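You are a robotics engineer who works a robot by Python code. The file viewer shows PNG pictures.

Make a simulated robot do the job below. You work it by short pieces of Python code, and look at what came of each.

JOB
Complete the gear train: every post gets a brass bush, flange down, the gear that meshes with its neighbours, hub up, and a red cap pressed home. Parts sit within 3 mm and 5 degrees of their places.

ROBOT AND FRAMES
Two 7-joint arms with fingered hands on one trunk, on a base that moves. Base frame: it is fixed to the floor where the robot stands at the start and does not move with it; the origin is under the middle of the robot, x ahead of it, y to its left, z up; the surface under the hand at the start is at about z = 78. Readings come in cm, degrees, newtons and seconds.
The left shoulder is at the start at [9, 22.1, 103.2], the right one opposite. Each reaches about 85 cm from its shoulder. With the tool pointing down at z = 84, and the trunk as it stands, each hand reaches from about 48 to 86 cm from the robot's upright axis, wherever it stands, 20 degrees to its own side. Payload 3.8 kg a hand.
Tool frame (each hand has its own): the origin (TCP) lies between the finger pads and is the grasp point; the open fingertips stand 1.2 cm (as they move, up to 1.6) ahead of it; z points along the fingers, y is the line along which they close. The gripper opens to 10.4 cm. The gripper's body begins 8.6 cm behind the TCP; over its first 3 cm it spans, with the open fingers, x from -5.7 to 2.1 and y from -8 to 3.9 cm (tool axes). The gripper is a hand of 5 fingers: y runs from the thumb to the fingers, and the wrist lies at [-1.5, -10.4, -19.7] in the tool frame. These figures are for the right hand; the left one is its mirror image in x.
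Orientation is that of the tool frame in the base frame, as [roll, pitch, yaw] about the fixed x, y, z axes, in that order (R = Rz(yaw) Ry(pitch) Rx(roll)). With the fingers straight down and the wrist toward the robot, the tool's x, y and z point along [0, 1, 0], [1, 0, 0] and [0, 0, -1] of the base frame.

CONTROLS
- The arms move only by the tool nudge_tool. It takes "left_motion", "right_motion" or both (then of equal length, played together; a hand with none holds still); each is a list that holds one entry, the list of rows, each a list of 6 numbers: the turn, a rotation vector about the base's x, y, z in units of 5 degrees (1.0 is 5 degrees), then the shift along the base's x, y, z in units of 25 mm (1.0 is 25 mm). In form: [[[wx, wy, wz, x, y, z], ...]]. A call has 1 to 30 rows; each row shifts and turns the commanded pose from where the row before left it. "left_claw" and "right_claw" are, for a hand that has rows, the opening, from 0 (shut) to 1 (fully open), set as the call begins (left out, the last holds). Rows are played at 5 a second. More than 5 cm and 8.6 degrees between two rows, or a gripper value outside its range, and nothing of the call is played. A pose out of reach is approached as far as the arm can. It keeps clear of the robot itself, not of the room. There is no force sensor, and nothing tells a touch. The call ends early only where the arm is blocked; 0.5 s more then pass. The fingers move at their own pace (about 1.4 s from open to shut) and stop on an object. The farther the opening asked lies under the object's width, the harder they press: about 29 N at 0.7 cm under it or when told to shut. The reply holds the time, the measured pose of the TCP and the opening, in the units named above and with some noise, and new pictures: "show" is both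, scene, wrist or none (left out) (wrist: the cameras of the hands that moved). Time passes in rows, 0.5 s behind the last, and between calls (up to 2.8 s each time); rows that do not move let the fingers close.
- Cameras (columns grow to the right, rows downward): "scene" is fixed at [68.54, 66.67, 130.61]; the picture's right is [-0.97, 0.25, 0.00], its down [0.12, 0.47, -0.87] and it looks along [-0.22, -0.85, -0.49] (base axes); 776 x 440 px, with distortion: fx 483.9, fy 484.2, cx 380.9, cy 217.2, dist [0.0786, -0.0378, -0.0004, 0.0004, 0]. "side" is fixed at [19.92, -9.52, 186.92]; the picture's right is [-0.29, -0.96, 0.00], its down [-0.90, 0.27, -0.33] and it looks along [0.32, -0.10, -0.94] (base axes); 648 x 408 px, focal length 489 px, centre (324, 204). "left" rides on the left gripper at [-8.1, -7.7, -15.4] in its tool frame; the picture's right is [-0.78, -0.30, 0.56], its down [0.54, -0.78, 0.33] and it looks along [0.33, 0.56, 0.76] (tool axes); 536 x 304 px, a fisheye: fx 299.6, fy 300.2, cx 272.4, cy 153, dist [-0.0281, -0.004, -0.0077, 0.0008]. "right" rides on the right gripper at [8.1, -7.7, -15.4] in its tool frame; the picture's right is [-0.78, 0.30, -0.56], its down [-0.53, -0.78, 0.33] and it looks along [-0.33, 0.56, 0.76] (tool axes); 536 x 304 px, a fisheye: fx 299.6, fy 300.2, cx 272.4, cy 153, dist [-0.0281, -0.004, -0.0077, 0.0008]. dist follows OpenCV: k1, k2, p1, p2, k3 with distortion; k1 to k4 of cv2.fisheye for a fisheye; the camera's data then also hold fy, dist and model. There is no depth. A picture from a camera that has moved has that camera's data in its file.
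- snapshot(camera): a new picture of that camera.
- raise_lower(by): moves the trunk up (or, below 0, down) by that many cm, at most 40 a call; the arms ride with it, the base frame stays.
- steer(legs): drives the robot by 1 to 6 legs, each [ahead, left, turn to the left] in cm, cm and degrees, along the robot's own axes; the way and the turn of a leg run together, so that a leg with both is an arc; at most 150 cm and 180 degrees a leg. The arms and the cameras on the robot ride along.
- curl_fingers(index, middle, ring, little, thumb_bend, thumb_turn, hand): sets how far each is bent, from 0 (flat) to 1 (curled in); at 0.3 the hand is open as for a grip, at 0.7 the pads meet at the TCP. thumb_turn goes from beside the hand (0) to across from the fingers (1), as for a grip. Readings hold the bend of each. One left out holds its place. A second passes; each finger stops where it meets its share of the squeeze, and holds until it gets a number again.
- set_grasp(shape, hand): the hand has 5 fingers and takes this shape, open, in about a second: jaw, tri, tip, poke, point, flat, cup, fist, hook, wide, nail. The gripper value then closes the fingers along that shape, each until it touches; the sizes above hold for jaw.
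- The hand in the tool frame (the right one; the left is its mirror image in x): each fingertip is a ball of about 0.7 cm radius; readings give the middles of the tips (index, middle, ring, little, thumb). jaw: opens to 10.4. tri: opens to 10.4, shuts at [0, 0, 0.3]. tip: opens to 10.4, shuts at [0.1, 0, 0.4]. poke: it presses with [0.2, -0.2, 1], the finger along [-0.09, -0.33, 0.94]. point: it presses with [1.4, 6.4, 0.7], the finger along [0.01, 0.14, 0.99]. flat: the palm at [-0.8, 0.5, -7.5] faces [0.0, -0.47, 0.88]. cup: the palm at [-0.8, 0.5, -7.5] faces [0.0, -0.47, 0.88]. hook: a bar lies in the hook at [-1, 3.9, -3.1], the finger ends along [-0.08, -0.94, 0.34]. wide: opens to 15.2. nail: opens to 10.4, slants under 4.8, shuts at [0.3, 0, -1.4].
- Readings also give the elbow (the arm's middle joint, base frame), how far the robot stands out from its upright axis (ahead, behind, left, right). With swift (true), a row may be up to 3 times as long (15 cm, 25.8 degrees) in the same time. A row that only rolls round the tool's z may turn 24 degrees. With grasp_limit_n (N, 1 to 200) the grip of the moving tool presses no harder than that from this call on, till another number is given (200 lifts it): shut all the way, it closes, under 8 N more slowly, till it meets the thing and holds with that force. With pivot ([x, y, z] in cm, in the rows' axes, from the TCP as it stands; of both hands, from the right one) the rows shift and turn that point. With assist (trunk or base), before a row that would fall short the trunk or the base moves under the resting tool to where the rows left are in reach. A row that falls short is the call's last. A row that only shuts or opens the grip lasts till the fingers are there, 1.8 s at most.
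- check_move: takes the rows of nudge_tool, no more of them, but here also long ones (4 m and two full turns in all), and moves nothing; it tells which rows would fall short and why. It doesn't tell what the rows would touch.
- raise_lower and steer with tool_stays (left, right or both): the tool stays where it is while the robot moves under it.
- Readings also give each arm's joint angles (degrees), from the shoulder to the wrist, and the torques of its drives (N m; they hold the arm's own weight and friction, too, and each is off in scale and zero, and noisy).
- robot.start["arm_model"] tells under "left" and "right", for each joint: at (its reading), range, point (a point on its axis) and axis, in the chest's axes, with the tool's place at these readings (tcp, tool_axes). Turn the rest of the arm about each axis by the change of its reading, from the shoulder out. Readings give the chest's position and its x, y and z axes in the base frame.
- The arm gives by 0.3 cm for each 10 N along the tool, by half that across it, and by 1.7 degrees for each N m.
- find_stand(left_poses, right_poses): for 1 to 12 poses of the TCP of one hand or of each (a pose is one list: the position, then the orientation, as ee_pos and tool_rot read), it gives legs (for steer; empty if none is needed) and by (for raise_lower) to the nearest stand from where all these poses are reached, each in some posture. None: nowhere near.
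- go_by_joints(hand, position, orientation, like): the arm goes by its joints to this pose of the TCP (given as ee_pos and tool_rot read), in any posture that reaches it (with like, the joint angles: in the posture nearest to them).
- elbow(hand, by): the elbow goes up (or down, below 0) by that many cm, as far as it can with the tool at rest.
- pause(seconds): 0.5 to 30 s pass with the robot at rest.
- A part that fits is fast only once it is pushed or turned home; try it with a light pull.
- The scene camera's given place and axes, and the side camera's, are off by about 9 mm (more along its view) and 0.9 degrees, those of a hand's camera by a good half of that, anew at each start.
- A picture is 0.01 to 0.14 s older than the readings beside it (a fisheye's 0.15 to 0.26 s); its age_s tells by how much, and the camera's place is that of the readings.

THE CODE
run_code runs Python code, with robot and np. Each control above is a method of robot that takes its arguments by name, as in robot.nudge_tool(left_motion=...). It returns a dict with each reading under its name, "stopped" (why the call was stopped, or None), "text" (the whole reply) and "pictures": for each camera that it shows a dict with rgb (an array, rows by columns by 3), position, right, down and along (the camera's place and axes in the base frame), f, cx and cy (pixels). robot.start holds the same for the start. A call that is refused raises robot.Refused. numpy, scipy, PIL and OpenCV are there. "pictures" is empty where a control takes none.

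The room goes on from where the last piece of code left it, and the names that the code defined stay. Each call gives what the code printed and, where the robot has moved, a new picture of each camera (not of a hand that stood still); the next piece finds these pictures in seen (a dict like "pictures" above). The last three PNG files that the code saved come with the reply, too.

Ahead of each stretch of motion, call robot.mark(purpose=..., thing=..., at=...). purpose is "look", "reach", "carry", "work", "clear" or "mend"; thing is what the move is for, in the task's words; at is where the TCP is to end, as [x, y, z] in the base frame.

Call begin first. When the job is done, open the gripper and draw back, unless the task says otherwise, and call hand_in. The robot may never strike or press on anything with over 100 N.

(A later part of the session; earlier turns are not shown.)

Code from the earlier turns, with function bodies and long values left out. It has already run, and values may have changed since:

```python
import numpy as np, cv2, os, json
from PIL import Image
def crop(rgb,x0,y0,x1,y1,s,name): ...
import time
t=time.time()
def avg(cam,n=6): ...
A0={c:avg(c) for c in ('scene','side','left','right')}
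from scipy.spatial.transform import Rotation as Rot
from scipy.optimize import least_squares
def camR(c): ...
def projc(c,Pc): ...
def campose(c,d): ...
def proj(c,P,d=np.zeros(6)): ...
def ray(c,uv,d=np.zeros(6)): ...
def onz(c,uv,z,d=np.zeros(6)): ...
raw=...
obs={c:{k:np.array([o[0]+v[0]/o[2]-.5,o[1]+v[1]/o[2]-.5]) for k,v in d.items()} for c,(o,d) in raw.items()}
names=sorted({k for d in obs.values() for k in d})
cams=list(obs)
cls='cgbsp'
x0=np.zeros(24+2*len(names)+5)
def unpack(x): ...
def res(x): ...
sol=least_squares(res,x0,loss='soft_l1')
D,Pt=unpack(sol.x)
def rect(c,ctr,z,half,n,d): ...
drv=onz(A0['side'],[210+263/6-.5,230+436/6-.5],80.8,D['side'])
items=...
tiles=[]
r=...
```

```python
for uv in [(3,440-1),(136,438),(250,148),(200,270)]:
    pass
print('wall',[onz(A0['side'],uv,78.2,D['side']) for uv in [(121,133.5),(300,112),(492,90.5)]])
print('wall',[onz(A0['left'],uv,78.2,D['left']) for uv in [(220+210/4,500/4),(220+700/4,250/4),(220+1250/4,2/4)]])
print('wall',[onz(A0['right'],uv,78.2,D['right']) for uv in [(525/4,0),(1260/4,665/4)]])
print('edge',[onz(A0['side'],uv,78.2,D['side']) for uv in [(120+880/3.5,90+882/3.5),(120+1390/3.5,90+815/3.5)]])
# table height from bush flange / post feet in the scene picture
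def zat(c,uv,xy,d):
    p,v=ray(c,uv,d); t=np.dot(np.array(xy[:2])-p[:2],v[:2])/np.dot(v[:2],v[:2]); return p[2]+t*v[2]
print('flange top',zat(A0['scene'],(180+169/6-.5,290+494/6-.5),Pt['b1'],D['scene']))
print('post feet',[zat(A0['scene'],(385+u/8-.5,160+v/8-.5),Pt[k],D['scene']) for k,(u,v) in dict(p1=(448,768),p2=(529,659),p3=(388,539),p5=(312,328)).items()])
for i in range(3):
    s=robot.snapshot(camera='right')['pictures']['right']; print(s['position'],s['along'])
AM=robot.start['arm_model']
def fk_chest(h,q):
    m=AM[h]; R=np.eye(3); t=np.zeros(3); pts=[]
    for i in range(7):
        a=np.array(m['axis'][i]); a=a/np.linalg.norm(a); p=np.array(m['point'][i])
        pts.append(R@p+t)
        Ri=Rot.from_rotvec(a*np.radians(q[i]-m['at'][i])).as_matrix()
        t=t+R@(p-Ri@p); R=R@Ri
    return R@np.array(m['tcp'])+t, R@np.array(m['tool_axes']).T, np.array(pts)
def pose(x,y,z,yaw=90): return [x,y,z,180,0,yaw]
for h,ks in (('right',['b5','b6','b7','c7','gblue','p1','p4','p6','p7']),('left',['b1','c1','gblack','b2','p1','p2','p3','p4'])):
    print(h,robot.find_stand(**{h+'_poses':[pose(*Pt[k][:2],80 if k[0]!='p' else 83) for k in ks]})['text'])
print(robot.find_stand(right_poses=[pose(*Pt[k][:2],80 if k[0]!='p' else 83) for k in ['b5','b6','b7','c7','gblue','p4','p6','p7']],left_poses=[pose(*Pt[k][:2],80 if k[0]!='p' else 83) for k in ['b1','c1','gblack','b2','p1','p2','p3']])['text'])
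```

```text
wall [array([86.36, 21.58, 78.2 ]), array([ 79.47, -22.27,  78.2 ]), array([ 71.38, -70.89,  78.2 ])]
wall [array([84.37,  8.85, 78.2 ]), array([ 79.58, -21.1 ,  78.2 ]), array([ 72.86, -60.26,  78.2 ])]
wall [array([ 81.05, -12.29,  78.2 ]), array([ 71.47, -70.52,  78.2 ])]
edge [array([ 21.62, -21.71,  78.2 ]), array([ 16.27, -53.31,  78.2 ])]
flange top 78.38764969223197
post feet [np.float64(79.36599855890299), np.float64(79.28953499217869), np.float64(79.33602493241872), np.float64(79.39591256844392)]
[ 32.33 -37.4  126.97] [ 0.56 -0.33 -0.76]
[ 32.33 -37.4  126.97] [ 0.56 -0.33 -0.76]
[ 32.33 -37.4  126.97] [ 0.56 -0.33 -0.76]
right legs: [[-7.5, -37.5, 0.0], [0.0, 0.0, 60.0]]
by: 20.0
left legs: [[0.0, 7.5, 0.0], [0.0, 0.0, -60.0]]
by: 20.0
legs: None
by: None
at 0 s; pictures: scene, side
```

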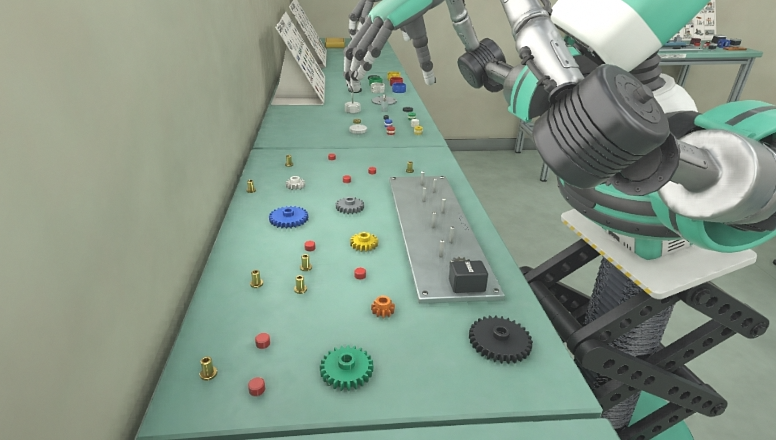

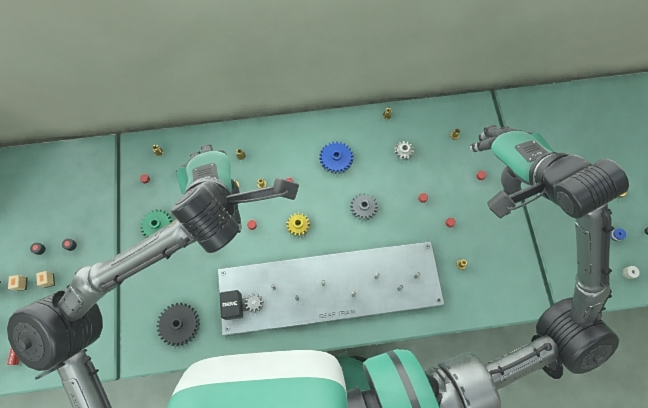

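```python
S0=robot.start
CP=np.array(S0['chest position']); CR=np.array(S0['chest axes']).T
def Rrpy(r): return Rot.from_euler('xyz',r,degrees=True).as_matrix()
def Rdown(yaw): return Rrpy([180,0,yaw])
def fk(h,q,cp,cr):
    p,R,pts=fk_chest(h,q); return cp+cr@p, cr@R, cp+pts@cr.T
print(fk('right',S0['right_joint angles'],CP,CR)[0],fk('left',S0['left_joint angles'],CP,CR)[0])
def rod(a,t):
    K=np.array([[0,-a[2],a[1]],[a[2],0,-a[0]],[-a[1],a[0],0]]); return np.eye(3)+np.sin(t)*K+(1-np.cos(t))*K@K
MD={h:dict(ax=np.array(AM[h]['axis'])/np.linalg.norm(AM[h]['axis'],axis=1,keepdims=True),pt=np.array(AM[h]['point']),at=np.array(AM[h]['at']),rg=np.array(AM[h]['range']),tcp=np.array(AM[h]['tcp']),ta=np.array(AM[h]['tool_axes']).T) for h in AM}
def fkj(h,q):
    m=MD[h]; R=np.eye(3); t=np.zeros(3); pts=[];axs=[]
    for i in range(7):
        p=m['pt'][i]; pts.append(R@p+t); axs.append(R@m['ax'][i]); Ri=rod(m['ax'][i],np.radians(q[i]-m['at'][i])); t=t+R@(p-Ri@p); R=R@Ri
    P=R@m['tcp']+t; pts=np.array(pts); axs=np.array(axs)
    return P,R@m['ta'],pts,np.vstack([np.cross(axs,P-pts).T,axs.T*20])
def ik(h,P,R,q0,cp,cr,it=60):
    Pc=cr.T@(np.array(P)-cp); Rc=cr.T@R; q=np.array(q0,float); rg=MD[h]['rg']
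    for k in range(it):
        p,r,pts,J=fkj(h,q); e=np.r_[Pc-p,20*Rot.from_matrix(Rc@r.T).as_rotvec()]
        Ji=J.T@np.linalg.inv(J@J.T+0.5*np.eye(6))
        g=(np.exp(-(q-rg[:,0])/10)-np.exp(-(rg[:,1]-q)/10))*(0.6 if k<it-10 else 0)
        dq=Ji@e+(np.eye(7)-Ji@J)@g
        dq*=min(1,0.3/np.abs(dq).max()); q=np.clip(q+np.degrees(dq),rg[:,0],rg[:,1])
    p,r,pts,J=fkj(h,q); e=np.r_[Pc-p,20*Rot.from_matrix(Rc@r.T).as_rotvec()]
    return q,np.linalg.norm(e),np.min(np.minimum(q-rg[:,0],rg[:,1]-q)),cp+pts@cr.T
def table(h,ks,yaws,cp,cr):
    print('      ',' '.join(f'{y:5d}' for y in yaws))
    for k in ks:
        row=[]
        for y in yaws:
            q,e,m,pts=ik(h,[*Pt[k][:2],80 if k[0]!='p' else 84],Rdown(y),[40,60,0,90,90,-60,0] if h=='right' else [40,60,0,90,90,-60,0],cp,cr,40)
            row.append(f'{m:5.0f}' if e<0.2 else '    -')
        print(f'{k:7s}',' '.join(row))
for h in ('right','left'):
    print(h,[np.linalg.norm(np.diff(MD[h]['pt'],axis=0),axis=1)])
for dz in (0,15):
    print('dz',dz); table('right',['p1','p3','p5','p6','p7','b7','c6','b5','b6','b2','gblack','ggreen'],list(range(30,200,20)),CP+[0,0,dz],CR)
```

```text
[ 40.02 -45.46 111.75] [ 49.66  -3.   112.83]
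right [array([ 6.9 ,  8.76, 20.65, 10.91, 22.3 ,  5.5 ])]
left [array([ 6.9 ,  8.76, 20.66, 10.91, 22.3 ,  5.5 ])]
dz 0
          30    50    70    90   110   130   150   170   190
p1         11    12     5     -     -     -     3    10    18
p3          2     -     -     -     -     -     -     5    12
p5          -     -     -     -     -     -     2     9    15
p6          -     -     -     -     -     -     1     8    13
p7          -     -     -     -     -     3    10    16    18
b7          -     -     1     8    15    23    24    19    12
c6         13    12    15    21    29    35    30    24    18
b5         29    37    46    50    41     -     -     -     -
b6         32    43    50    49    41     -     -     -     -
b2          9    23    31    37    40    40    35     -     -
gblack      -     0     6    14    23    28    29    33    33
ggreen      -     -     4    13    19    22    22    18     0
dz 15
          30    50    70    90   110   130   150   170   190
p1          5    13    12     8     6     7    11    17    25
p3         10     3     -     -     -     0     6    12    19
p5          -     -     -     -     -     3    10    16    22
p6          -     -     -     -     -     3     9    15    20
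p7          -     -     -     -     4    11    17    23    28
b7          9    10    13    19    26    33    35    31    29
c6         24    23    26    32    39    48    41    34    25
b5         32    44    46    38     -     -     -     -     -
b6         48    59    57    46    19     -     -     -     -
b2          -    15    26    32    35    33     9     -     -
gblack      -     -     7    16    24    29    33    34    32
ggreen      -     -     -     8    15    18    17     8     -
at 0 s; pictures: none, as the robot has not moved
```

```python
def stand(bx,by,hd,dz):
    Rz=Rrpy([0,0,hd]); return np.array([bx,by,0])+Rz@(CP+[0,0,dz]),Rz@CR
def best(h,k,yaws,cp,cr):
    b=(-99,None)
    for y in yaws:
        q,e,m,pts=ik(h,[*Pt[k][:2],80 if k[0]!='p' else 84],Rdown(y),[40,60,0,90,90,-60,0],cp,cr,25)
        if e<0.3 and m>b[0]: b=(int(m),y)
    return b
t=time.time()
for dz in (0,10):
  for bx,by in [(-6,-8),(-10,-8),(-14,-8),(-10,0),(-12,-14)]:
    cp,cr=stand(bx,by,-9,dz)
    print(dz,bx,by,'R',{k:best('right',k,[60,80,100,120,140],cp,cr) for k in ['p2','p4','p6','p7','b7','b5','b6']})
    print('         L',{k:best('left',k,[20,40,60,80,100],cp,cr) for k in ['p1','p2','p4','p6','gblack','b1','c1']})
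print(time.time()-t)
```

```text
0 -6 -8 R {'p2': (16, 140), 'p4': (4, 140), 'p6': (3, 140), 'p7': (10, 140), 'b7': (23, 140), 'b5': (-99, None), 'b6': (50, 80)}
         L {'p1': (12, 20), 'p2': (7, 20), 'p4': (16, 20), 'p6': (31, 20), 'gblack': (15, 20), 'b1': (16, 100), 'c1': (49, 80)}
0 -10 -8 R {'p2': (24, 140), 'p4': (12, 140), 'p6': (11, 140), 'p7': (18, 140), 'b7': (30, 140), 'b5': (-99, None), 'b6': (31, 60)}
         L {'p1': (20, 20), 'p2': (15, 20), 'p4': (23, 20), 'p6': (32, 20), 'gblack': (23, 20), 'b1': (-99, None), 'c1': (39, 100)}
0 -14 -8 R {'p2': (33, 140), 'p4': (21, 140), 'p6': (20, 140), 'p7': (26, 140), 'b7': (38, 140), 'b5': (-99, None), 'b6': (-99, None)}
         L {'p1': (29, 20), 'p2': (23, 20), 'p4': (30, 20), 'p6': (32, 20), 'gblack': (32, 20), 'b1': (-99, None), 'c1': (-99, None)}
0 -10 0 R {'p2': (19, 140), 'p4': (14, 140), 'p6': (18, 140), 'p7': (26, 140), 'b7': (37, 140), 'b5': (-99, None), 'b6': (-99, None)}
         L {'p1': (26, 20), 'p2': (23, 20), 'p4': (35, 20), 'p6': (18, 20), 'gblack': (18, 20), 'b1': (-99, None), 'c1': (40, 100)}
0 -12 -14 R {'p2': (34, 140), 'p4': (18, 140), 'p6': (13, 140), 'p7': (18, 140), 'b7': (27, 140), 'b5': (-99, None), 'b6': (30, 60)}
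         L {'p1': (23, 20), 'p2': (16, 20), 'p4': (19, 20), 'p6': (30, 20), 'gblack': (34, 20), 'b1': (-99, None), 'c1': (-99, None)}
10 -6 -8 R {'p2': (19, 140), 'p4': (7, 140), 'p6': (7, 140), 'p7': (13, 140), 'b7': (29, 140), 'b5': (-99, None), 'b6': (47, 60)}
         L {'p1': (15, 20), 'p2': (10, 20), 'p4': (19, 20), 'p6': (32, 20), 'gblack': (21, 20), 'b1': (-99, None), 'c1': (53, 100)}
10 -10 -8 R {'p2': (27, 140), 'p4': (15, 140), 'p6': (15, 140), 'p7': (21, 140), 'b7': (36, 140), 'b5': (-99, None), 'b6': (10, 60)}
         L {'p1': (23, 20), 'p2': (18, 20), 'p4': (26, 20), 'p6': (32, 20), 'gblack': (29, 20), 'b1': (-99, None), 'c1': (27, 100)}
10 -14 -8 R {'p2': (35, 140), 'p4': (24, 140), 'p6': (23, 140), 'p7': (29, 140), 'b7': (43, 140), 'b5': (-99, None), 'b6': (-99, None)}
         L {'p1': (32, 20), 'p2': (26, 20), 'p4': (33, 20), 'p6': (32, 20), 'gblack': (37, 20), 'b1': (-99, None), 'c1': (-99, None)}
10 -10 0 R {'p2': (22, 140), 'p4': (17, 140), 'p6': (21, 140), 'p7': (29, 140), 'b7': (43, 140), 'b5': (-99, None), 'b6': (-99, None)}
         L {'p1': (28, 20), 'p2': (26, 20), 'p4': (35, 20), 'p6': (18, 20), 'gblack': (23, 20), 'b1': (-99, None), 'c1': (29, 100)}
10 -12 -14 R {'p2': (37, 140), 'p4': (21, 140), 'p6': (16, 140), 'p7': (21, 140), 'b7': (32, 140), 'b5': (-99, None), 'b6': (12, 60)}
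         L {'p1': (26, 20), 'p2': (19, 20), 'p4': (22, 20), 'p6': (32, 20), 'gblack': (39, 20), 'b1': (-99, None), 'c1': (-99, None)}
10.938348293304443
at 0 s; pictures: none, as the robot has not moved
```

```python
cp,cr=stand(0,0,0,0)
table('left',['p1','p2','p3','p4','p5','p6','p7','b1','b2','b4','gblack','ggreen','gorange','gwhite','gblue','ggrey','c5','c6','c7','b7'],list(range(-30,140,20)),cp,cr)
for h,k,y in [('right','p4',170),('right','p4',150),('right','p7',150),('right','p1',170),('right','p1',50),('left','p4',20),('left','p1',10),('left','p7',30)]:
    q,e,m,pts=ik(h,[*Pt[k][:2],84],Rdown(y),[40,60,0,90,90,-60,0],cp,cr); print(h,k,y,q.round(),round(e,2),'elbow',pts[3],'wrist',pts[5])
cp,cr=stand(-5,-8,-9,0)
table('right',['p1','p2','p3','p4','p5','p6','p7','b7','b5','b6','c7','gwhite','gblue'],list(range(30,200,20)),cp,cr)
table('left',['p1','p2','p3','p4','p5','p6','p7','b1','c1','gblack'],list(range(-30,140,20)),cp,cr)
```

```text
-30   -10    10    30    50    70    90   110   130
p1         34    26    18    12     9    10    14    21    22
p2         32    23    16    12    10    12    18    19    13
p3         33    35    28    24    23    26    17    10     4
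p4         24    26    26    24    19    12     4     -     -
p5         13    16    17    14    10     3     -     -     -
p6          5     8     8     5     0     -     -     -     -
p7          -     -     0     -     -     -     -     -     -
b1          -     -     -     -     -    34    34    29     -
b2          -     -     -    18    25    25    21    13     -
b4          -    19    29    33    34    32    28    22    13
gblack     21    15     8     0     -     -     -     -     -
ggreen     19    26    33    40    44    39    33    23    17
gorange    28    33    38    33    27    24    23    20    21
gwhite      -     -     -     -     -     -     -     -     -
gblue       -     -     -     -     -     -     -     -     -
ggrey       -     -     5     7     5     -     -     -     -
c5          -     -     -     -     -     -     -     -     -
c6          -     -     -     -     -     -     -     -     -
c7          -     -     -     -     -     -     -     -     -
b7          -     -     -     -     -     -     -     -     -
right p4 170 [-15.  68.  37. 144. 105. -78. -38.] 0.56 elbow [  6.35 -49.85  94.25] wrist [ 32.17 -31.7  103.65]
right p4 150 [-21.  59.  44. 144.  93. -77. -19.] 5.78 elbow [  2.8  -48.24  91.62] wrist [ 30.71 -34.62 102.58]
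right p7 150 [-33.  51.  65. 134. 106. -88. -47.] 0.0 elbow [ -2.48 -46.5   91.88] wrist [ 28.22 -45.08 103.72]
right p1 170 [ 68.  52. -50. 134.  84. -75.  -8.] 0.0 elbow [ 25.76 -43.63  92.45] wrist [ 38.27 -15.33 103.72]
right p1 50 [ 142.   17. -113.  132.   88.  -91.  148.] 0.0 elbow [ 33.2  -28.22 118.89] wrist [ 29.64   0.79 103.72]
left p4 20 [ 96.   4. -83. 114.  59. -72.  41.] 0.0 elbow [37.97 21.05 98.28] wrist [ 30.05 -10.45 103.73]
left p1 10 [ 79.  34. -64. 126.  74. -74.   5.] 0.0 elbow [32.51 36.28 92.74] wrist [ 38.26   5.77 103.73]
left p7 30 [108. -23. -90.  80.  63. -65.  52.] 2.69 elbow [ 34.8    8.01 103.84] wrist [ 30.15 -24.59 103.76]
          30    50    70    90   110   130   150   170   190
p1         11    18    26    26    23    24    28    35    37
p2         18    24    20    14    11    12    17    24    32
p3         21    20    13     9     8    10    16    23    32
p4         13     6     -     -     -     -     6    13    21
p5         11     4     -     -     -     4    12    20    27
p6          0     -     -     -     -     -     6    13    21
p7          1     -     -     -     -     5    12    20    26
b7          2     -     0     4    10    18    26    34    23
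b5          -     -     9     -     -     -     -     -     -
b6         31    40    47    50    34     -     -     -     -
c7         24    35    45    48    44    35    25     -     -
gwhite     20    29    38    45    47    41    25     -     -
gblue      19    25    34    43    44    41    33     -     -
         -30   -10    10    30    50    70    90   110   130
p1         30    22    14     7     2     0     2     7    14
p2         25    16     9     3     -     -     3     9    16
p3         34    25    18    12     9    10    15    22    22
p4         33    24    18    13    12    15    21    22    16
p5         37    38    31    27    26    26    22    14     8
p6         31    33    33    30    28    20    12     5     -
p7         23    26    26    25    20    14     6     -     -
b1          -     -     -     -     -     -    29    29     -
c1          -     -     -     -    41    49    47    39    30
gblack     30    25    18    10     3     -     -     -     -
at 0 s; pictures: none, as the robot has not moved
```

```python
robot.mark(purpose='reach',thing='brass bush',at=[65.1,-2.0,80.0])
r=robot.set_grasp(shape='tri',hand='left'); print(r['text'])
s=robot.snapshot(camera='scene')['pictures']['scene']; crop(s['rgb'],320,0,480,110,7,'a.png')
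```

```text
time: 0.9
left_ee_pos: [49.58, -3.04, 112.71]
left_tool_rot: [179.9, 0.0, 90.1]
left_finger_gap: 10.21
left_shape: tri
left_bend: [0.31, 0.3, 0.92, 0.92, 0.3, 0.97]
left_fingertips: [[-0.86, 5.82, 0.32], [0.88, 5.92, 0.45], [2.55, -0.8, -4.99], [3.69, -0.89, -5.59], [0.04, -5.92, 0.1]]
left_joint angles: [124.9, 11.6, -59.5, 89.7, 69.8, -115.2, 68.8]
left_joint torques: [13.26, 0.16, 7.0, -0.33, -0.58, 0.15, -0.06]
left_elbow: [36.3, 25.07, 113.72]
right_ee_pos: [39.97, -45.58, 111.64]
right_tool_rot: [-180.0, -0.1, 90.0]
right_finger_gap: 10.39
right_shape: jaw
right_bend: [0.3, 0.3, 0.3, 0.3, 0.3, 0.97]
right_fingertips: [[0.68, 5.82, 0.31], [-1.13, 6.03, 0.36], [-2.82, 5.97, -0.04], [-4.27, 5.63, -1.91], [-0.02, -5.92, 0.24]]
right_joint angles: [53.4, 85.3, 20.0, 104.3, 90.3, -110.6, 13.5]
right_joint torques: [6.39, 10.9, 6.33, -1.61, -0.12, 0.85, 0.01]
right_elbow: [11.96, -51.16, 103.79]
trunk travel left (down, up): [-12.5, 33.1]
robot x, y, heading: [-0.09, 0.24, 0.3]
stands out: [57.2, 31.6, 32.6, 57.3]
chest position: [5.26, 0.02, 104.44]
chest axes: [[0.9593, 0.0, -0.2825], [0.0, 1.0, 0.0001], [0.2825, -0.0001, 0.9593]]
at 1 s; pictures: scene, side, a.png
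```

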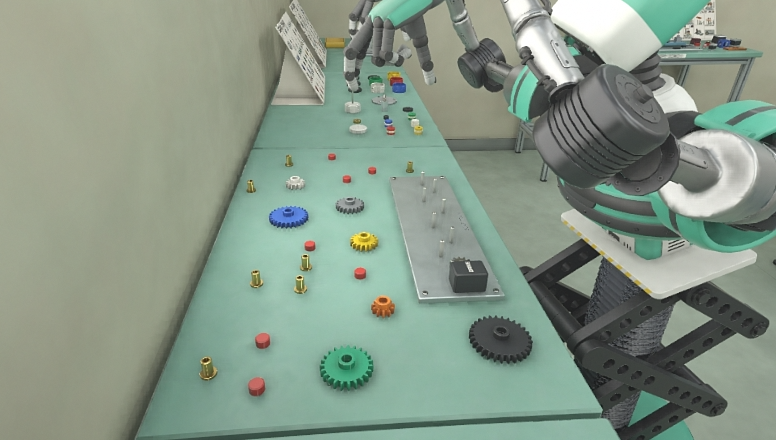

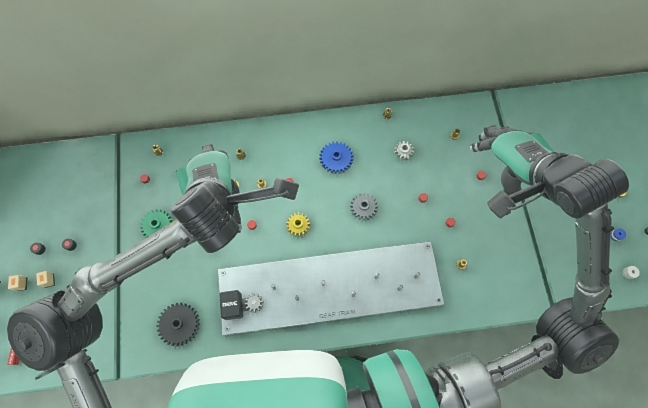

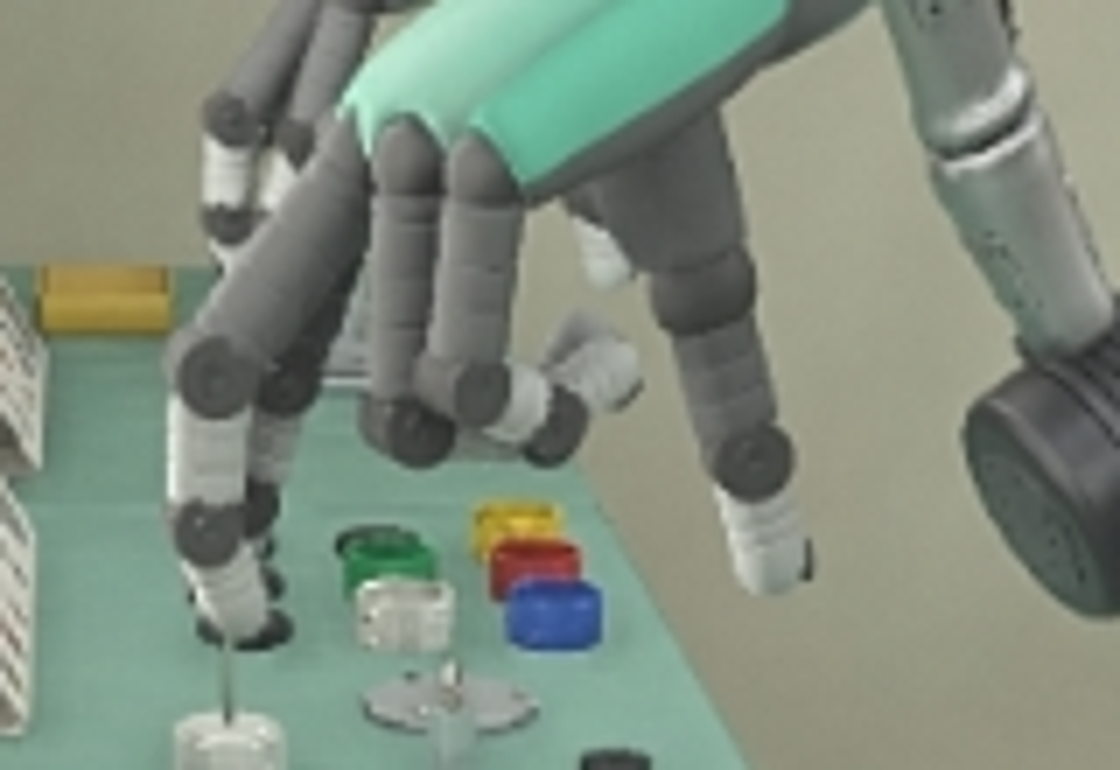

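```python
from scipy.interpolate import CubicSpline, PchipInterpolator
LAST=dict(r); LOG=[]
CMD={h:[np.array(LAST[h+'_ee_pos']),Rrpy(LAST[h+'_tool_rot'])] for h in ('left','right')}
def meas(h): return np.array(LAST[h+'_ee_pos']),Rrpy(LAST[h+'_tool_rot'])
def plan(h,way,v=3.5,w=7.0,n=None,minn=2):
    """way: list of (pos, R or yaw or None); smooth path with eased ends -> list of poses"""
    p0,R0=CMD[h]; Ps=[p0];Rs=[R0]
    for p,R in way:
        Ps.append(np.array(p,float)); Rs.append(Rs[-1] if R is None else (Rdown(R) if np.isscalar(R) else R))
    Ps=np.array(Ps); rv=np.array([Rot.from_matrix(R@R0.T).as_rotvec() for R in Rs])
    seg=np.maximum(np.linalg.norm(np.diff(Ps,axis=0),axis=1)/v,np.degrees(np.linalg.norm(np.diff(rv,axis=0),axis=1))/w)+1e-6
    s=np.r_[0,np.cumsum(seg)]; f=PchipInterpolator(s,np.c_[Ps,rv])
    ss=np.linspace(0,s[-1],400); X=f(ss)
    L=np.r_[0,np.cumsum(np.maximum(np.linalg.norm(np.diff(X[:,:3],axis=0),axis=1)/v,np.degrees(np.linalg.norm(np.diff(X[:,3:],axis=0),axis=1))/w)+1e-9)]
    if n is None: n=max(minn,int(np.ceil(L[-1]+(2 if L[-1]>2 else 0))))
    wt=np.ones(n)
    if n>=4: wt[0]=wt[-1]=0.3; wt[1]=wt[-2]=0.7
    u=np.cumsum(wt)/wt.sum(); Y=f(np.interp(u*L[-1],L,ss))
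    return [(y[:3],Rot.from_rotvec(y[3:]).as_matrix()@R0) for y in Y]
def torows(h,poses):
    p,R=CMD[h]; rows=[]
    for p1,R1 in poses:
        rows.append([float(a) for a in np.r_[np.degrees(Rot.from_matrix(R1@R.T).as_rotvec())/5,(p1-p)/2.5]]); p,R=p1,R1
    return rows
def brief(r,hs):
    for h in hs:
        print(f"t={r['time']} {h} pos {r[h+'_ee_pos']} rot {r[h+'_tool_rot']} err {np.array(r[h+'_ee_pos'])-CMD[h][0]} gap {r[h+'_finger_gap']} q {r[h+'_joint angles']}")
        f=r[h+'_fingertips']; print('   tips',f[0],f[1],f[4],'tq',r[h+'_joint torques'],'chest',r['chest position'])
    if r['stopped']: print('STOPPED',r['stopped'])
def play(ps,claw={},quiet=False,**kw):
    global LAST
    n=max(len(p) for p in ps.values()); a={}
    for h,p in ps.items():
        p=list(p)+[p[-1]]*(n-len(p)); a[h+'_motion']=[torows(h,p)]
        if claw.get(h) is not None: a[h+'_claw']=float(claw[h])
    r=robot.nudge_tool(**a,**kw); LAST=r
    for h,p in ps.items(): CMD[h]=[np.array(p[-1][0]),p[-1][1]]
    LOG.append(({k:v for k,v in r.items() if k!='pictures'},{h:(CMD[h][0].copy(),CMD[h][1].copy()) for h in CMD}))
    if not quiet or r['stopped']: brief(r,ps)
    if r['stopped']: print(r['text'][:400])
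    return r
def go(h,way,claw=None,v=3.5,w=7.0,n=None,minn=2,quiet=False,**kw):
    return play({h:plan(h,way,v,w,n,minn)},{h:claw},quiet,**kw)
def check(h,way,**kw):
    return robot.check_move(**{h+'_motion':[torows(h,plan(h,way,**kw))]})['text']
VIEWS=[]
def view(h,n=4,tag=''):
    d=avg(h,n); d['hand']=h; d['tag']=tag; d['ee']=meas(h); d['cmd']=(CMD[h][0].copy(),CMD[h][1].copy()); d['tips']=np.array(LAST[h+'_fingertips']); d['time']=LAST['time']
    VIEWS.append(d); return d
way=[([*Pt['b3'][:2],90],60)]
print(check('left',way))
print(check('left',way+[([*Pt['b3'][:2],80],60),([*Pt['b3'][:2],90],60),([*Pt['p4'][:2],88],15),([*Pt['p4'][:2],81],15)]))
```

```text
every row is in reach
left fingertips at the last pose, as now bent (base frame): [[69.7, -5.6, 89.7], [70.7, -4.2, 89.6], [65.7, 0.5, 95.0], [66.2, 1.6, 95.6], [60.0, 0.9, 89.8]]
every row is in reach
left fingertips at the last pose, as now bent (base frame): [[32.9, -26.7, 80.7], [34.6, -26.3, 80.6], [34.4, -19.4, 86.0], [35.6, -19.0, 86.6], [30.7, -15.2, 80.8]]
at 1 s; pictures: scene, side
```

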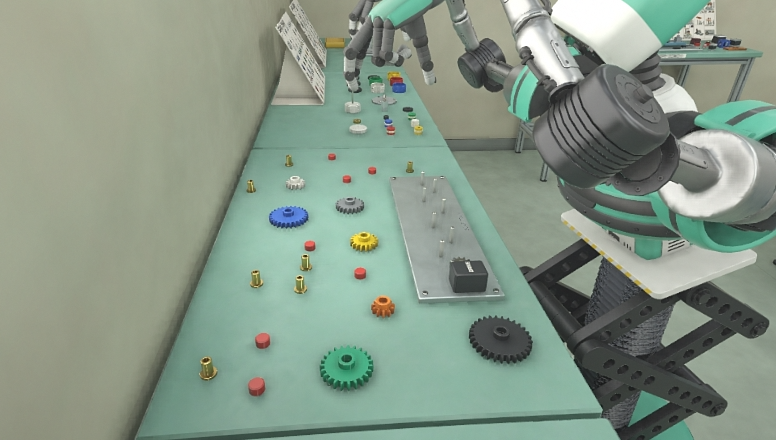

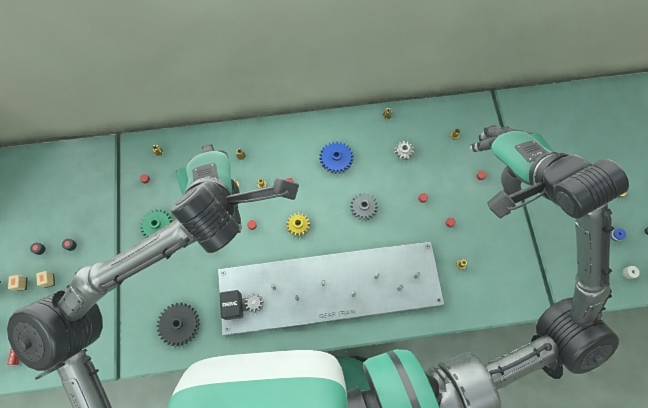

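```python
robot.mark(purpose='reach',thing='brass bush',at=[65.1,-2.0,80.2])
r=go('left',[([*Pt['b3'][:2],86],60)],claw=0.3)
v=view('left',tag='over b3')
def overlay(v,pts,d,s=3,box=None,name='a.png',col=(255,0,255)):
    H,W=v['rgb'].shape[:2]; x0,y0,x1,y1=box or (0,0,W,H)
    im=np.array(Image.fromarray(v['rgb']).crop((x0,y0,x1,y1)).resize(((x1-x0)*s,(y1-y0)*s),Image.BICUBIC))
    for k,p in pts.items():
        u=(proj(v,p,d)+.5-[x0,y0])*s
        if np.all(np.abs(u)<5000):
            cv2.drawMarker(im,(int(u[0]),int(u[1])),col,cv2.MARKER_CROSS,7,1); cv2.putText(im,k,(int(u[0])+18,int(u[1])-12),0,0.45,col,1)
    Image.fromarray(im).save(name)
P,R=meas('left'); tp={f't{i}':P+R@v['tips'][i] for i in (0,1,4)}
overlay(v,{**Pt,**tp},D['left'])
s=robot.snapshot(camera='scene')['pictures']['scene']; crop(s['rgb'],220,130,420,310,6,'b.png')
```

```text
t=4.2 left pos [65.18, -2.22, 86.11] rot [-179.7, -0.2, 59.9] err [ 0.11 -0.2   0.11] gap 2.97 q [98.7, 21.1, -75.2, 80.6, 63.3, -68.3, 29.5]
   tips [-0.78, 2.2, 0.41] [0.87, 2.22, 0.4] [-0.05, -2.36, 0.21] tq [16.95, -0.83, 9.11, 2.81, -0.36, 0.47, 0.02] chest [5.35, -0.06, 104.4]
at 4 s; pictures: scene, left, side, a.png, b.png
```

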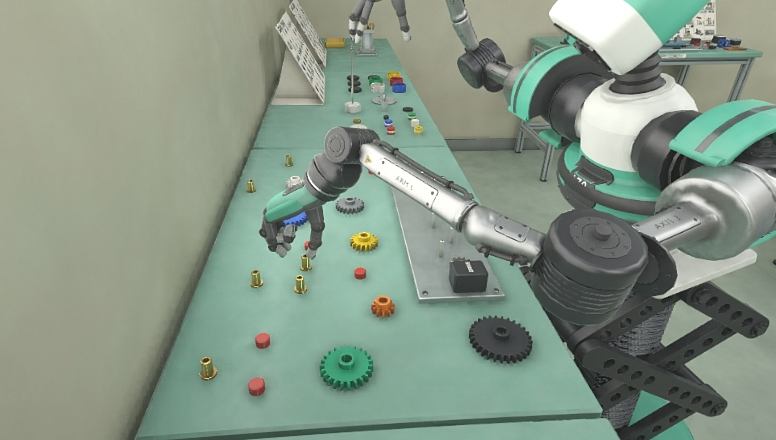

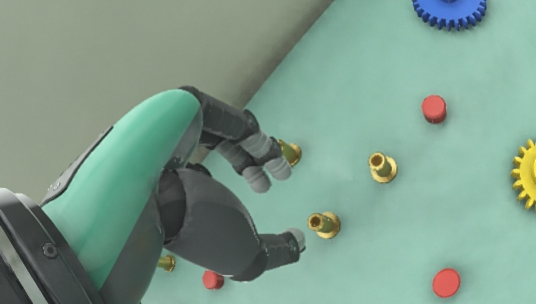

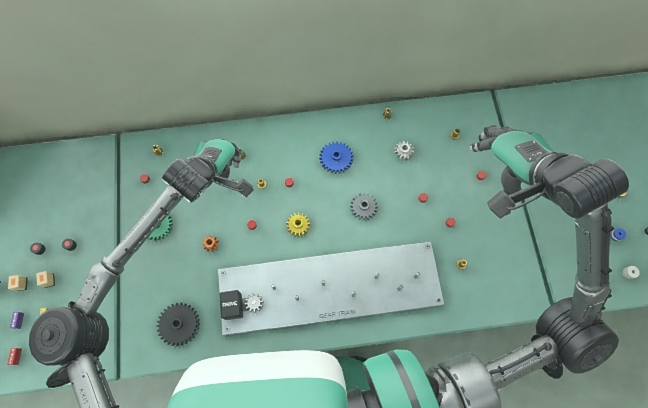

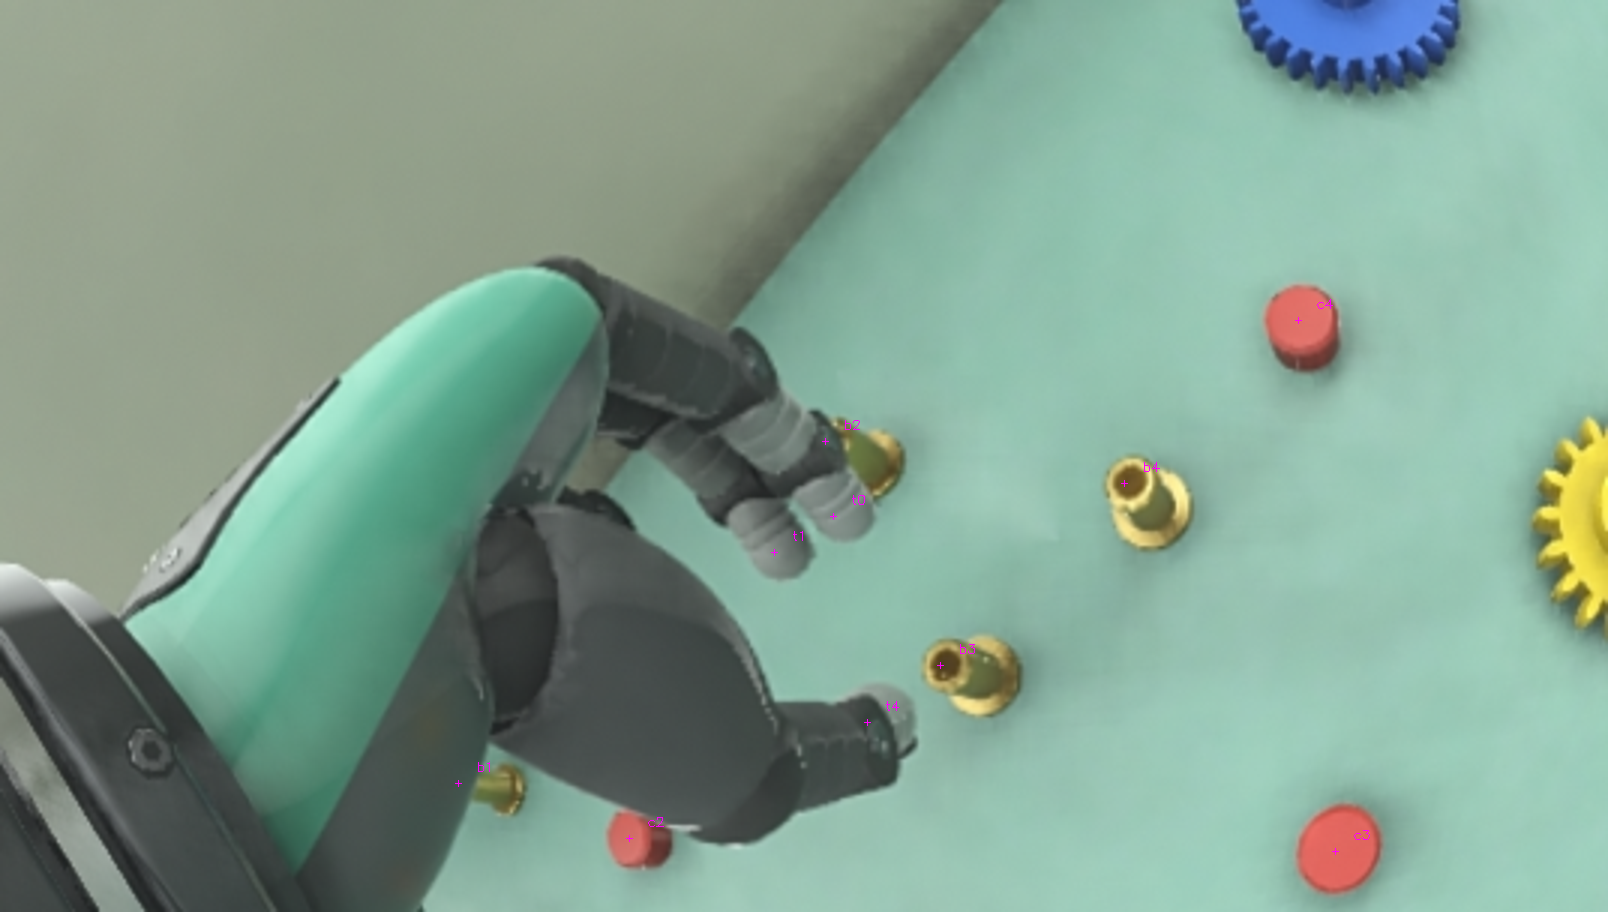

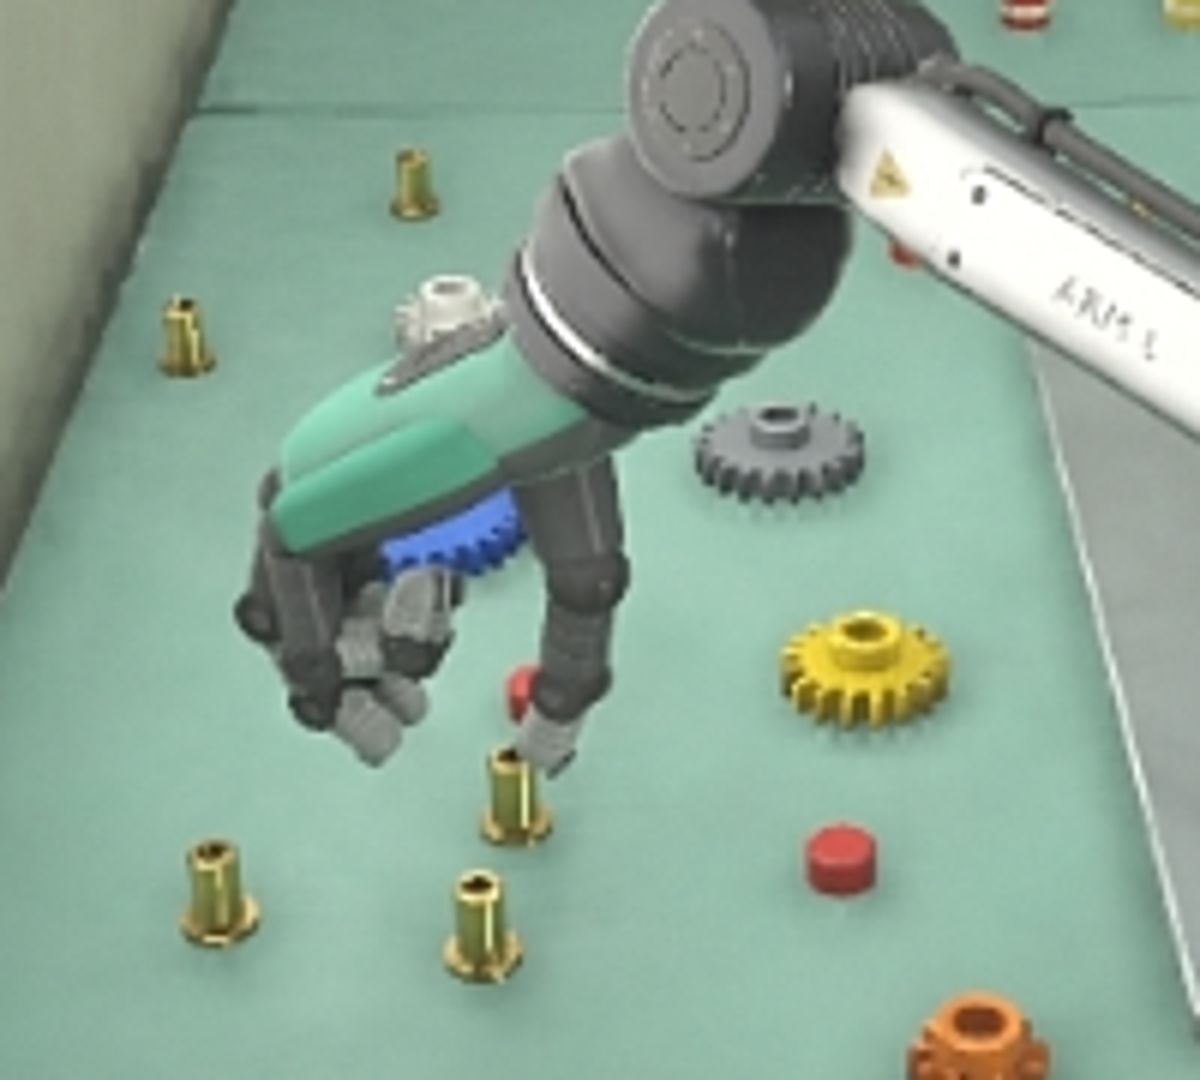

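```python
from scipy.ndimage import map_coordinates, gaussian_filter1d, spline_filter
def prep(v):
    if 'spl' not in v: v['spl']=[spline_filter(v['rgb'][...,i].astype(float),3) for i in range(3)]
    return v['spl']
def samp(v,uv):
    return np.stack([map_coordinates(s,[uv[...,1],uv[...,0]],order=3,prefilter=False,mode='nearest') for s in prep(v)],-1)
def edges(v,uv,nrm,rng=2.0,wv=None):
    """strongest step along each normal; wv: colour direction of the (outside - inside) step"""
    t=np.arange(-rng-.2,rng+.21,0.1); I=samp(v,uv[:,None,:]+t[None,:,None]*nrm[:,None,:])
    G=gaussian_filter1d(I,3,axis=1,order=1,mode='nearest')*10
    g=np.linalg.norm(G,axis=-1) if wv is None else G@np.array(wv,float)
    k=np.argmax(g[:,2:-2]*np.exp(-0.5*(t[2:-2]/(1.5*rng))**2),1)+2; st=g[np.arange(len(k)),k]
    st=np.where((k<=2)|(k>=len(t)-3),0,st)
    return uv+t[k][:,None]*nrm, st
def circ(c,r,ax=(0,0,1),a=None):
    ax=np.array(ax,float); ax/=np.linalg.norm(ax); e1=np.cross([0,1,0],ax); e1/=np.linalg.norm(e1); e2=np.cross(ax,e1)
    a=np.linspace(0,2*np.pi,72,endpoint=False) if a is None else a
    return np.array(c)+r*(np.cos(a)[:,None]*e1+np.sin(a)[:,None]*e2)
def fitcirc(v,d,c,r,wv=None,rng=2.0,ax=(0,0,1),fixr=False,mask=None,it=4,mins=6):
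    c=np.array(c,float); ax=np.array(ax,float)/np.linalg.norm(ax); e1=np.cross([0,1,0],ax); e1/=np.linalg.norm(e1); e2=np.cross(ax,e1)
    for i in range(it):
        uv=proj(v,circ(c,r,ax),d); tg=np.roll(uv,-1,0)-np.roll(uv,1,0); n=np.c_[tg[:,1],-tg[:,0]]; n/=np.linalg.norm(n,axis=1,keepdims=True)
        n*=np.sign(np.sum(n*(uv-uv.mean(0)),1))[:,None]
        e,st=edges(v,uv,n,rng if i<2 else min(rng,1.2),wv); ok=st>mins
        H,W=v['rgb'].shape[:2]; ok&=(uv[:,0]>2)&(uv[:,0]<W-3)&(uv[:,1]>2)&(uv[:,1]<H-3)
        if mask is not None: ok&=mask(uv,n)
        def f(x): return np.r_[np.sum((proj(v,circ(c+x[0]*e1+x[1]*e2,r+(0 if fixr else x[2]),ax),d)-e)*n,1)[ok],x[2]*0.5,x[:2]*.05]
        s=least_squares(f,np.zeros(3),loss='cauchy',f_scale=0.3); c=c+s.x[0]*e1+s.x[1]*e2; r=r+(0 if fixr else s.x[2])
    return dict(c=c,r=r,uv=proj(v,c,d),e=e[ok],n=int(ok.sum()),rms=float(np.median(np.abs(s.fun[:-3]))) if ok.any() else 9,curve=proj(v,circ(c,r,ax),d))
def tile(v,ctr,half=24,s=8,curves=[],pts=[],label='',gain=None):
    x0=int(round(ctr[0]))-half; y0=int(round(ctr[1]))-half
    im=np.array(Image.fromarray(v['rgb']).crop((x0,y0,x0+2*half,y0+2*half)).resize((2*half*s,2*half*s),Image.BICUBIC))
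    if gain: lo,hi=gain; im=np.clip((im.astype(float)-lo)*255/(hi-lo),0,255).astype(np.uint8)
    cols=[(255,0,255),(0,255,255),(0,0,255),(255,255,255)]
    for j,c in enumerate(curves):
        for u in (np.asarray(c).reshape(-1,2)+.5-[x0,y0])*s: cv2.circle(im,(int(u[0]),int(u[1])),1,cols[j%4],-1)
    for p in pts:
        u=(np.asarray(p)+.5-[x0,y0])*s; cv2.drawMarker(im,(int(u[0]),int(u[1])),(255,0,0),cv2.MARKER_CROSS,9,1)
    cv2.putText(im,f'{label} {x0},{y0}',(3,14),0,0.5,(0,0,0),1)
    return im
def sheet(ts,name='a.png',k=4):
    ts=list(ts); k=min(k,len(ts)); ts+= [np.zeros_like(ts[0])]*(-len(ts)%k)
    Image.fromarray(np.vstack([np.hstack(ts[i:i+k]) for i in range(0,len(ts),k)])).save(name)
v=VIEWS[0]; d=D['left']; ts=[]
man=dict(b3=(944,664),b4=(1130,481),c3=(1339,848),c4=(1301,317),c2=(629,840))
for k,u in man.items():
    u=np.array(u)/3-.5; c=onz(v,u,Pt[k][2],d)
    f=fitcirc(v,d,c,0.42 if k[0]=='b' else 0.95,wv=(.6,.6,.3) if k[0]=='b' else None,rng=1.5)
    print(k,f['c'],round(f['r'],3),f['uv'],f['n'],round(f['rms'],2)); ts.append(tile(v,f['uv'],curves=[f['curve']],label=k))
for k,u in dict(t0=(843,511),t1=(783,548),t4=(883,715)).items():
    ts.append(tile(v,np.array(u)/3-.5,pts=[np.array(u)/3-.5],label=k))
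sheet(ts)
```

```text
b3 [64.95 -2.09 80.74] 0.416 [314.66 221.33] 72 0.1
b4 [63.3  -8.35 80.74] 0.428 [376.33 160.25] 72 0.19
c3 [54.2  -3.67 79.21] 1.037 [445.93 282.7 ] 72 0.06
c4 [ 61.9  -14.7   79.21] 0.953 [432.46 105.  ] 72 0.22
c2 [71.66  9.5  79.21] 1.042 [209.11 279.01] 72 0.11
at 4 s; pictures: a.png
```

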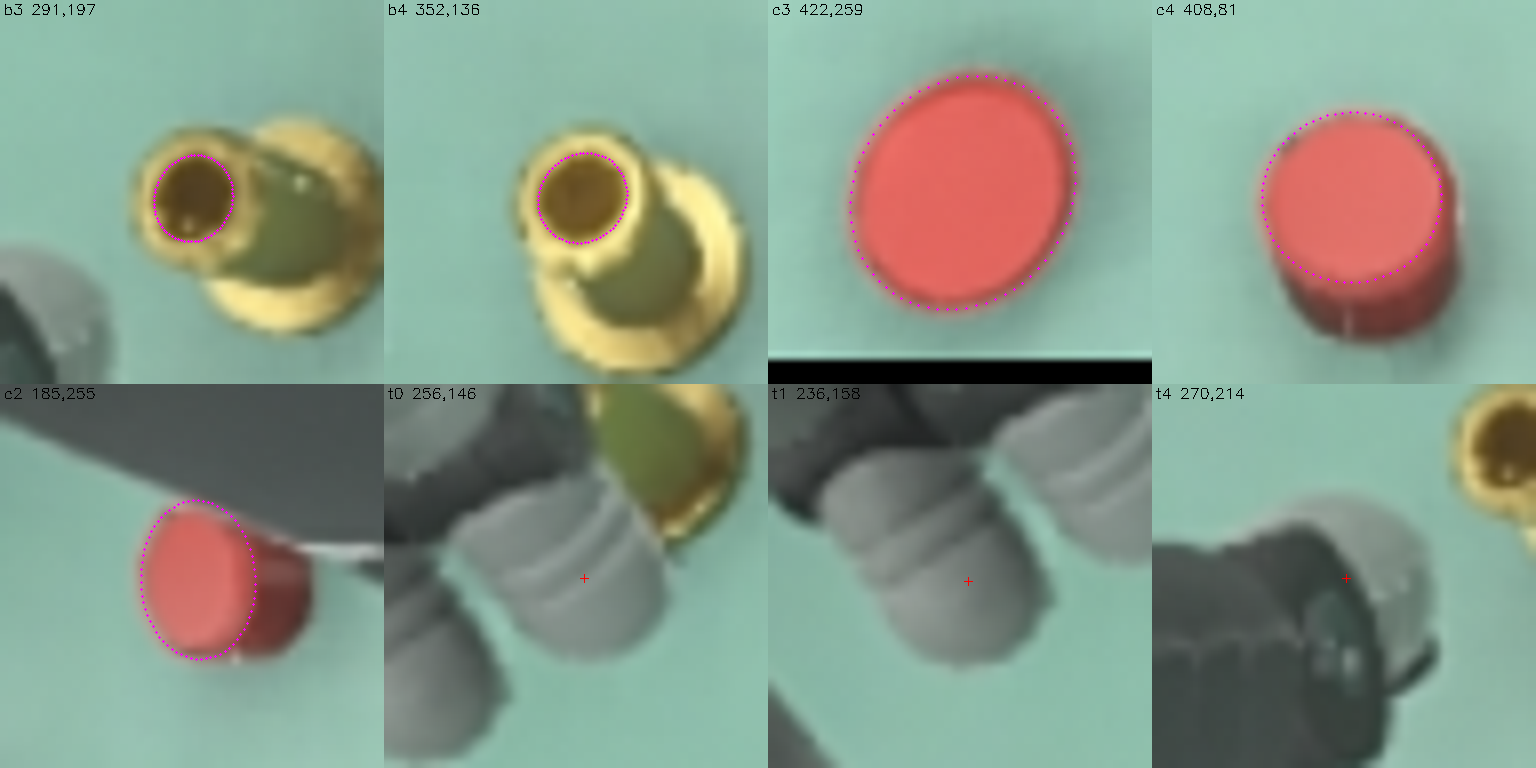

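```python
P,R=v['ee']; print('cam in tool',R.T@(v['position']-P)); np.set_printoptions(precision=3); print(R.T@camR(v))
for h in ('left','right'):
    R0=Rrpy(S0[h+'_tool_rot']); print(h,R0.T@(A0[h]['position']-S0[h+'_ee_pos']),(R0.T@camR(A0[h])).T.ravel())
np.set_printoptions(precision=2)
MR={}; MP={'left':np.array([-8.1,-7.7,-15.4]),'right':np.array([8.1,-7.7,-15.4])}
MR['left']=Rot.from_matrix([Rrpy(S0['left_tool_rot']).T@camR(A0['left']),R.T@camR(v)]).mean().as_matrix()
MR['right']=Rrpy(S0['right_tool_rot']).T@camR(A0['right'])
def toolcam(h):
    c={k:A0[h][k] for k in ('f','fy','cx','cy','dist','model')}; c['position']=MP[h]; c['right'],c['down'],c['along']=MR[h].T; return c
def toolpose(v):
    R=camR(v)@MR[v['hand']].T; return v['position']-R@MP[v['hand']],R
for c in A0: A0[c]['hand']=c; A0[c]['obs']=dict(obs[c]); A0[c]['sig']=0.3
v['obs']=dict(b3=[314.66,221.33],b4=[376.33,160.25],c3=[445.93,282.7],c4=[432.46,105.],c2=[209.11,279.01]); v['sig']=0.2
TIPOBS=[('left',v['tips'][0],[256+202/8-.5,146+194/8-.5],0.7),('left',v['tips'][1],[236+197/8-.5,158+197/8-.5],0.7),('left',v['tips'][4],[270+190/8-.5,214+200/8-.5],1.2)]
BV=list(A0.values())+[v]
ZC=dict(c=79.21,g=80.34,b=80.74,s=79.46,p=82.61)
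from scipy.sparse import lil_matrix
def bundle(verbose=True):
    global D,Pt
    names=sorted({k for w in BV for k in w['obs']}); cl=sorted({n[0] for n in names}); hv=[w for w in BV if w['hand'] in ('left','right')]
    ix={n:24+2*i for i,n in enumerate(names)}; iz={c:24+2*len(names)+i for i,c in enumerate(cl)}; o=24+2*len(names)+len(cl)
    x0=np.zeros(o+6*len(hv))
    for i,c in enumerate(cams): x0[6*i:6*i+6]=D[c]
    for n in names: x0[ix[n]:ix[n]+2]=Pt[n][:2]; x0[iz[n[0]]]=Pt[n][2]
    for j,w in enumerate(hv): w['_j']=o+6*j; x0[o+6*j:o+6*j+6]=w.get('dn',np.zeros(6))
    def dd(w,x):
        i=cams.index(w['hand']); return x[6*i:6*i+6]+(x[w['_j']:w['_j']+6] if w['hand'] in('left','right') else 0)
    def res(x):
        r=[]
        for w in BV:
            ks=list(w['obs']); X=[[x[ix[k]],x[ix[k]+1],x[iz[k[0]]]] for k in ks]
            r.append(((proj(w,X,dd(w,x))-np.array([w['obs'][k] for k in ks]))/w['sig']).ravel())
        for h,p,u,s in TIPOBS:
            i=cams.index(h); r.append((proj(toolcam(h),p,x[6*i:6*i+6])-u)/s)
        for i,c in enumerate(cams):
            s=0.55 if c in('scene','side') else 0.32; r+= [x[6*i:6*i+3]/s,x[6*i+3:6*i+6]/np.radians(s)]
        for w in hv: j=w['_j']; r+=[x[j:j+3]/w.get('ps',0.08),x[j+3:j+6]/np.radians(0.12)]
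        return np.concatenate(r)
    s=least_squares(res,x0,loss='soft_l1',x_scale='jac',max_nfev=40); x=s.x
    D={c:x[6*i:6*i+6].copy() for i,c in enumerate(cams)}
    for n in names: Pt[n]=np.array([x[ix[n]],x[ix[n]+1],x[iz[n[0]]]])
    for w in BV:
        w['d']=dd(w,x)
        if '_j' in w: w['dn']=x[w['_j']:w['_j']+6].copy()
    if verbose:
        C=np.sqrt(np.diag(np.linalg.inv(s.jac.T@s.jac)))
        for i,c in enumerate(cams): print(c,D[c][:3],np.degrees(D[c][3:]),'+-',C[6*i:6*i+3])
        print({c:(round(x[iz[c]],2),round(C[iz[c]],2)) for c in cl})
        for w in BV:
            e={k:proj(w,Pt[k],w['d'])-w['obs'][k] for k in w['obs']}
            print(w['hand'],w.get('tag'),'rms',np.sqrt(np.mean([a@a for a in e.values()])).round(2),(camR(w)@w['dn'][:3],np.degrees(w['dn'][3:])) if 'dn' in w else '',{k:a for k,a in e.items() if a@a>0.5})
        print('tips',[proj(toolcam(h),p,D[h])-u for h,p,u,s in TIPOBS])
bundle(); print(Pt['b3'],Pt['p4'])
print('flange', [ (z,fitcirc(v,v['d'],[*Pt['b4'][:2],z],1.05,wv=(-.7,-.3,.6),rng=2)['c'],fitcirc(v,v['d'],[*Pt['b4'][:2],z],1.05,wv=(-.7,-.3,.6),rng=2)['r']) for z in (Pt['b4'][2]-2.2,Pt['b4'][2]-2.4)],Pt['b4'])
```

```text
cam in tool [ -8.18  -7.72 -15.47]
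[[-0.777  0.533  0.334]
 [-0.296 -0.778  0.554]
 [ 0.556  0.332  0.762]]
left [ -8.207  -7.654 -15.54 ] [-0.776 -0.297  0.556  0.535 -0.777  0.331  0.334  0.554  0.762]
right [  8.207  -7.64  -15.316] [-0.775  0.296 -0.558 -0.535 -0.777  0.332 -0.335  0.556  0.76 ]
side [ 0.32  0.37 -0.19] [-0.58  0.31 -0.02] +- [0.34 0.39 0.33]
scene [-0.57  0.26  1.19] [-0.03  0.44 -0.99] +- [0.36 0.27 0.31]
left [-0.37  0.27  0.7 ] [-0.31  0.01 -0.43] +- [0.07 0.09 0.24]
right [ 0.32 -0.13 -0.67] [-0.36 -0.25  0.23] +- [0.25 0.21 0.24]
{'b': (np.float64(80.94), np.float64(0.26)), 'c': (np.float64(79.43), np.float64(0.26)), 'g': (np.float64(80.55), np.float64(0.26)), 'p': (np.float64(82.82), np.float64(0.26)), 's': (np.float64(79.68), np.float64(0.27))}
scene None rms 0.25  {}
side None rms 0.25  {}
left None rms 0.25 (array([ 0.01, -0.01, -0.01]), array([-0.02, -0.06, -0.05])) {}
right None rms 0.27 (array([-0.  , -0.  ,  0.02]), array([-0.04, -0.03,  0.03])) {}
left over b3 rms 0.14 (array([-0.01,  0.02, -0.01]), array([-0.02,  0.08,  0.  ])) {}
tips [array([-0.29,  0.02]), array([ 0.56, -0.07]), array([-0.82,  0.09])]
[64.91 -1.95 80.94] [ 32.14 -20.63  82.82]
flange [(np.float64(78.73739400109639), array([63.25, -8.18, 78.74]), np.float64(1.0720955232701976)), (np.float64(78.53739400109639), array([63.33, -8.21, 78.54]), np.float64(1.0820129644349485))] [63.25 -8.17 80.94]
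at 4 s; pictures: none, as the robot has not moved
```

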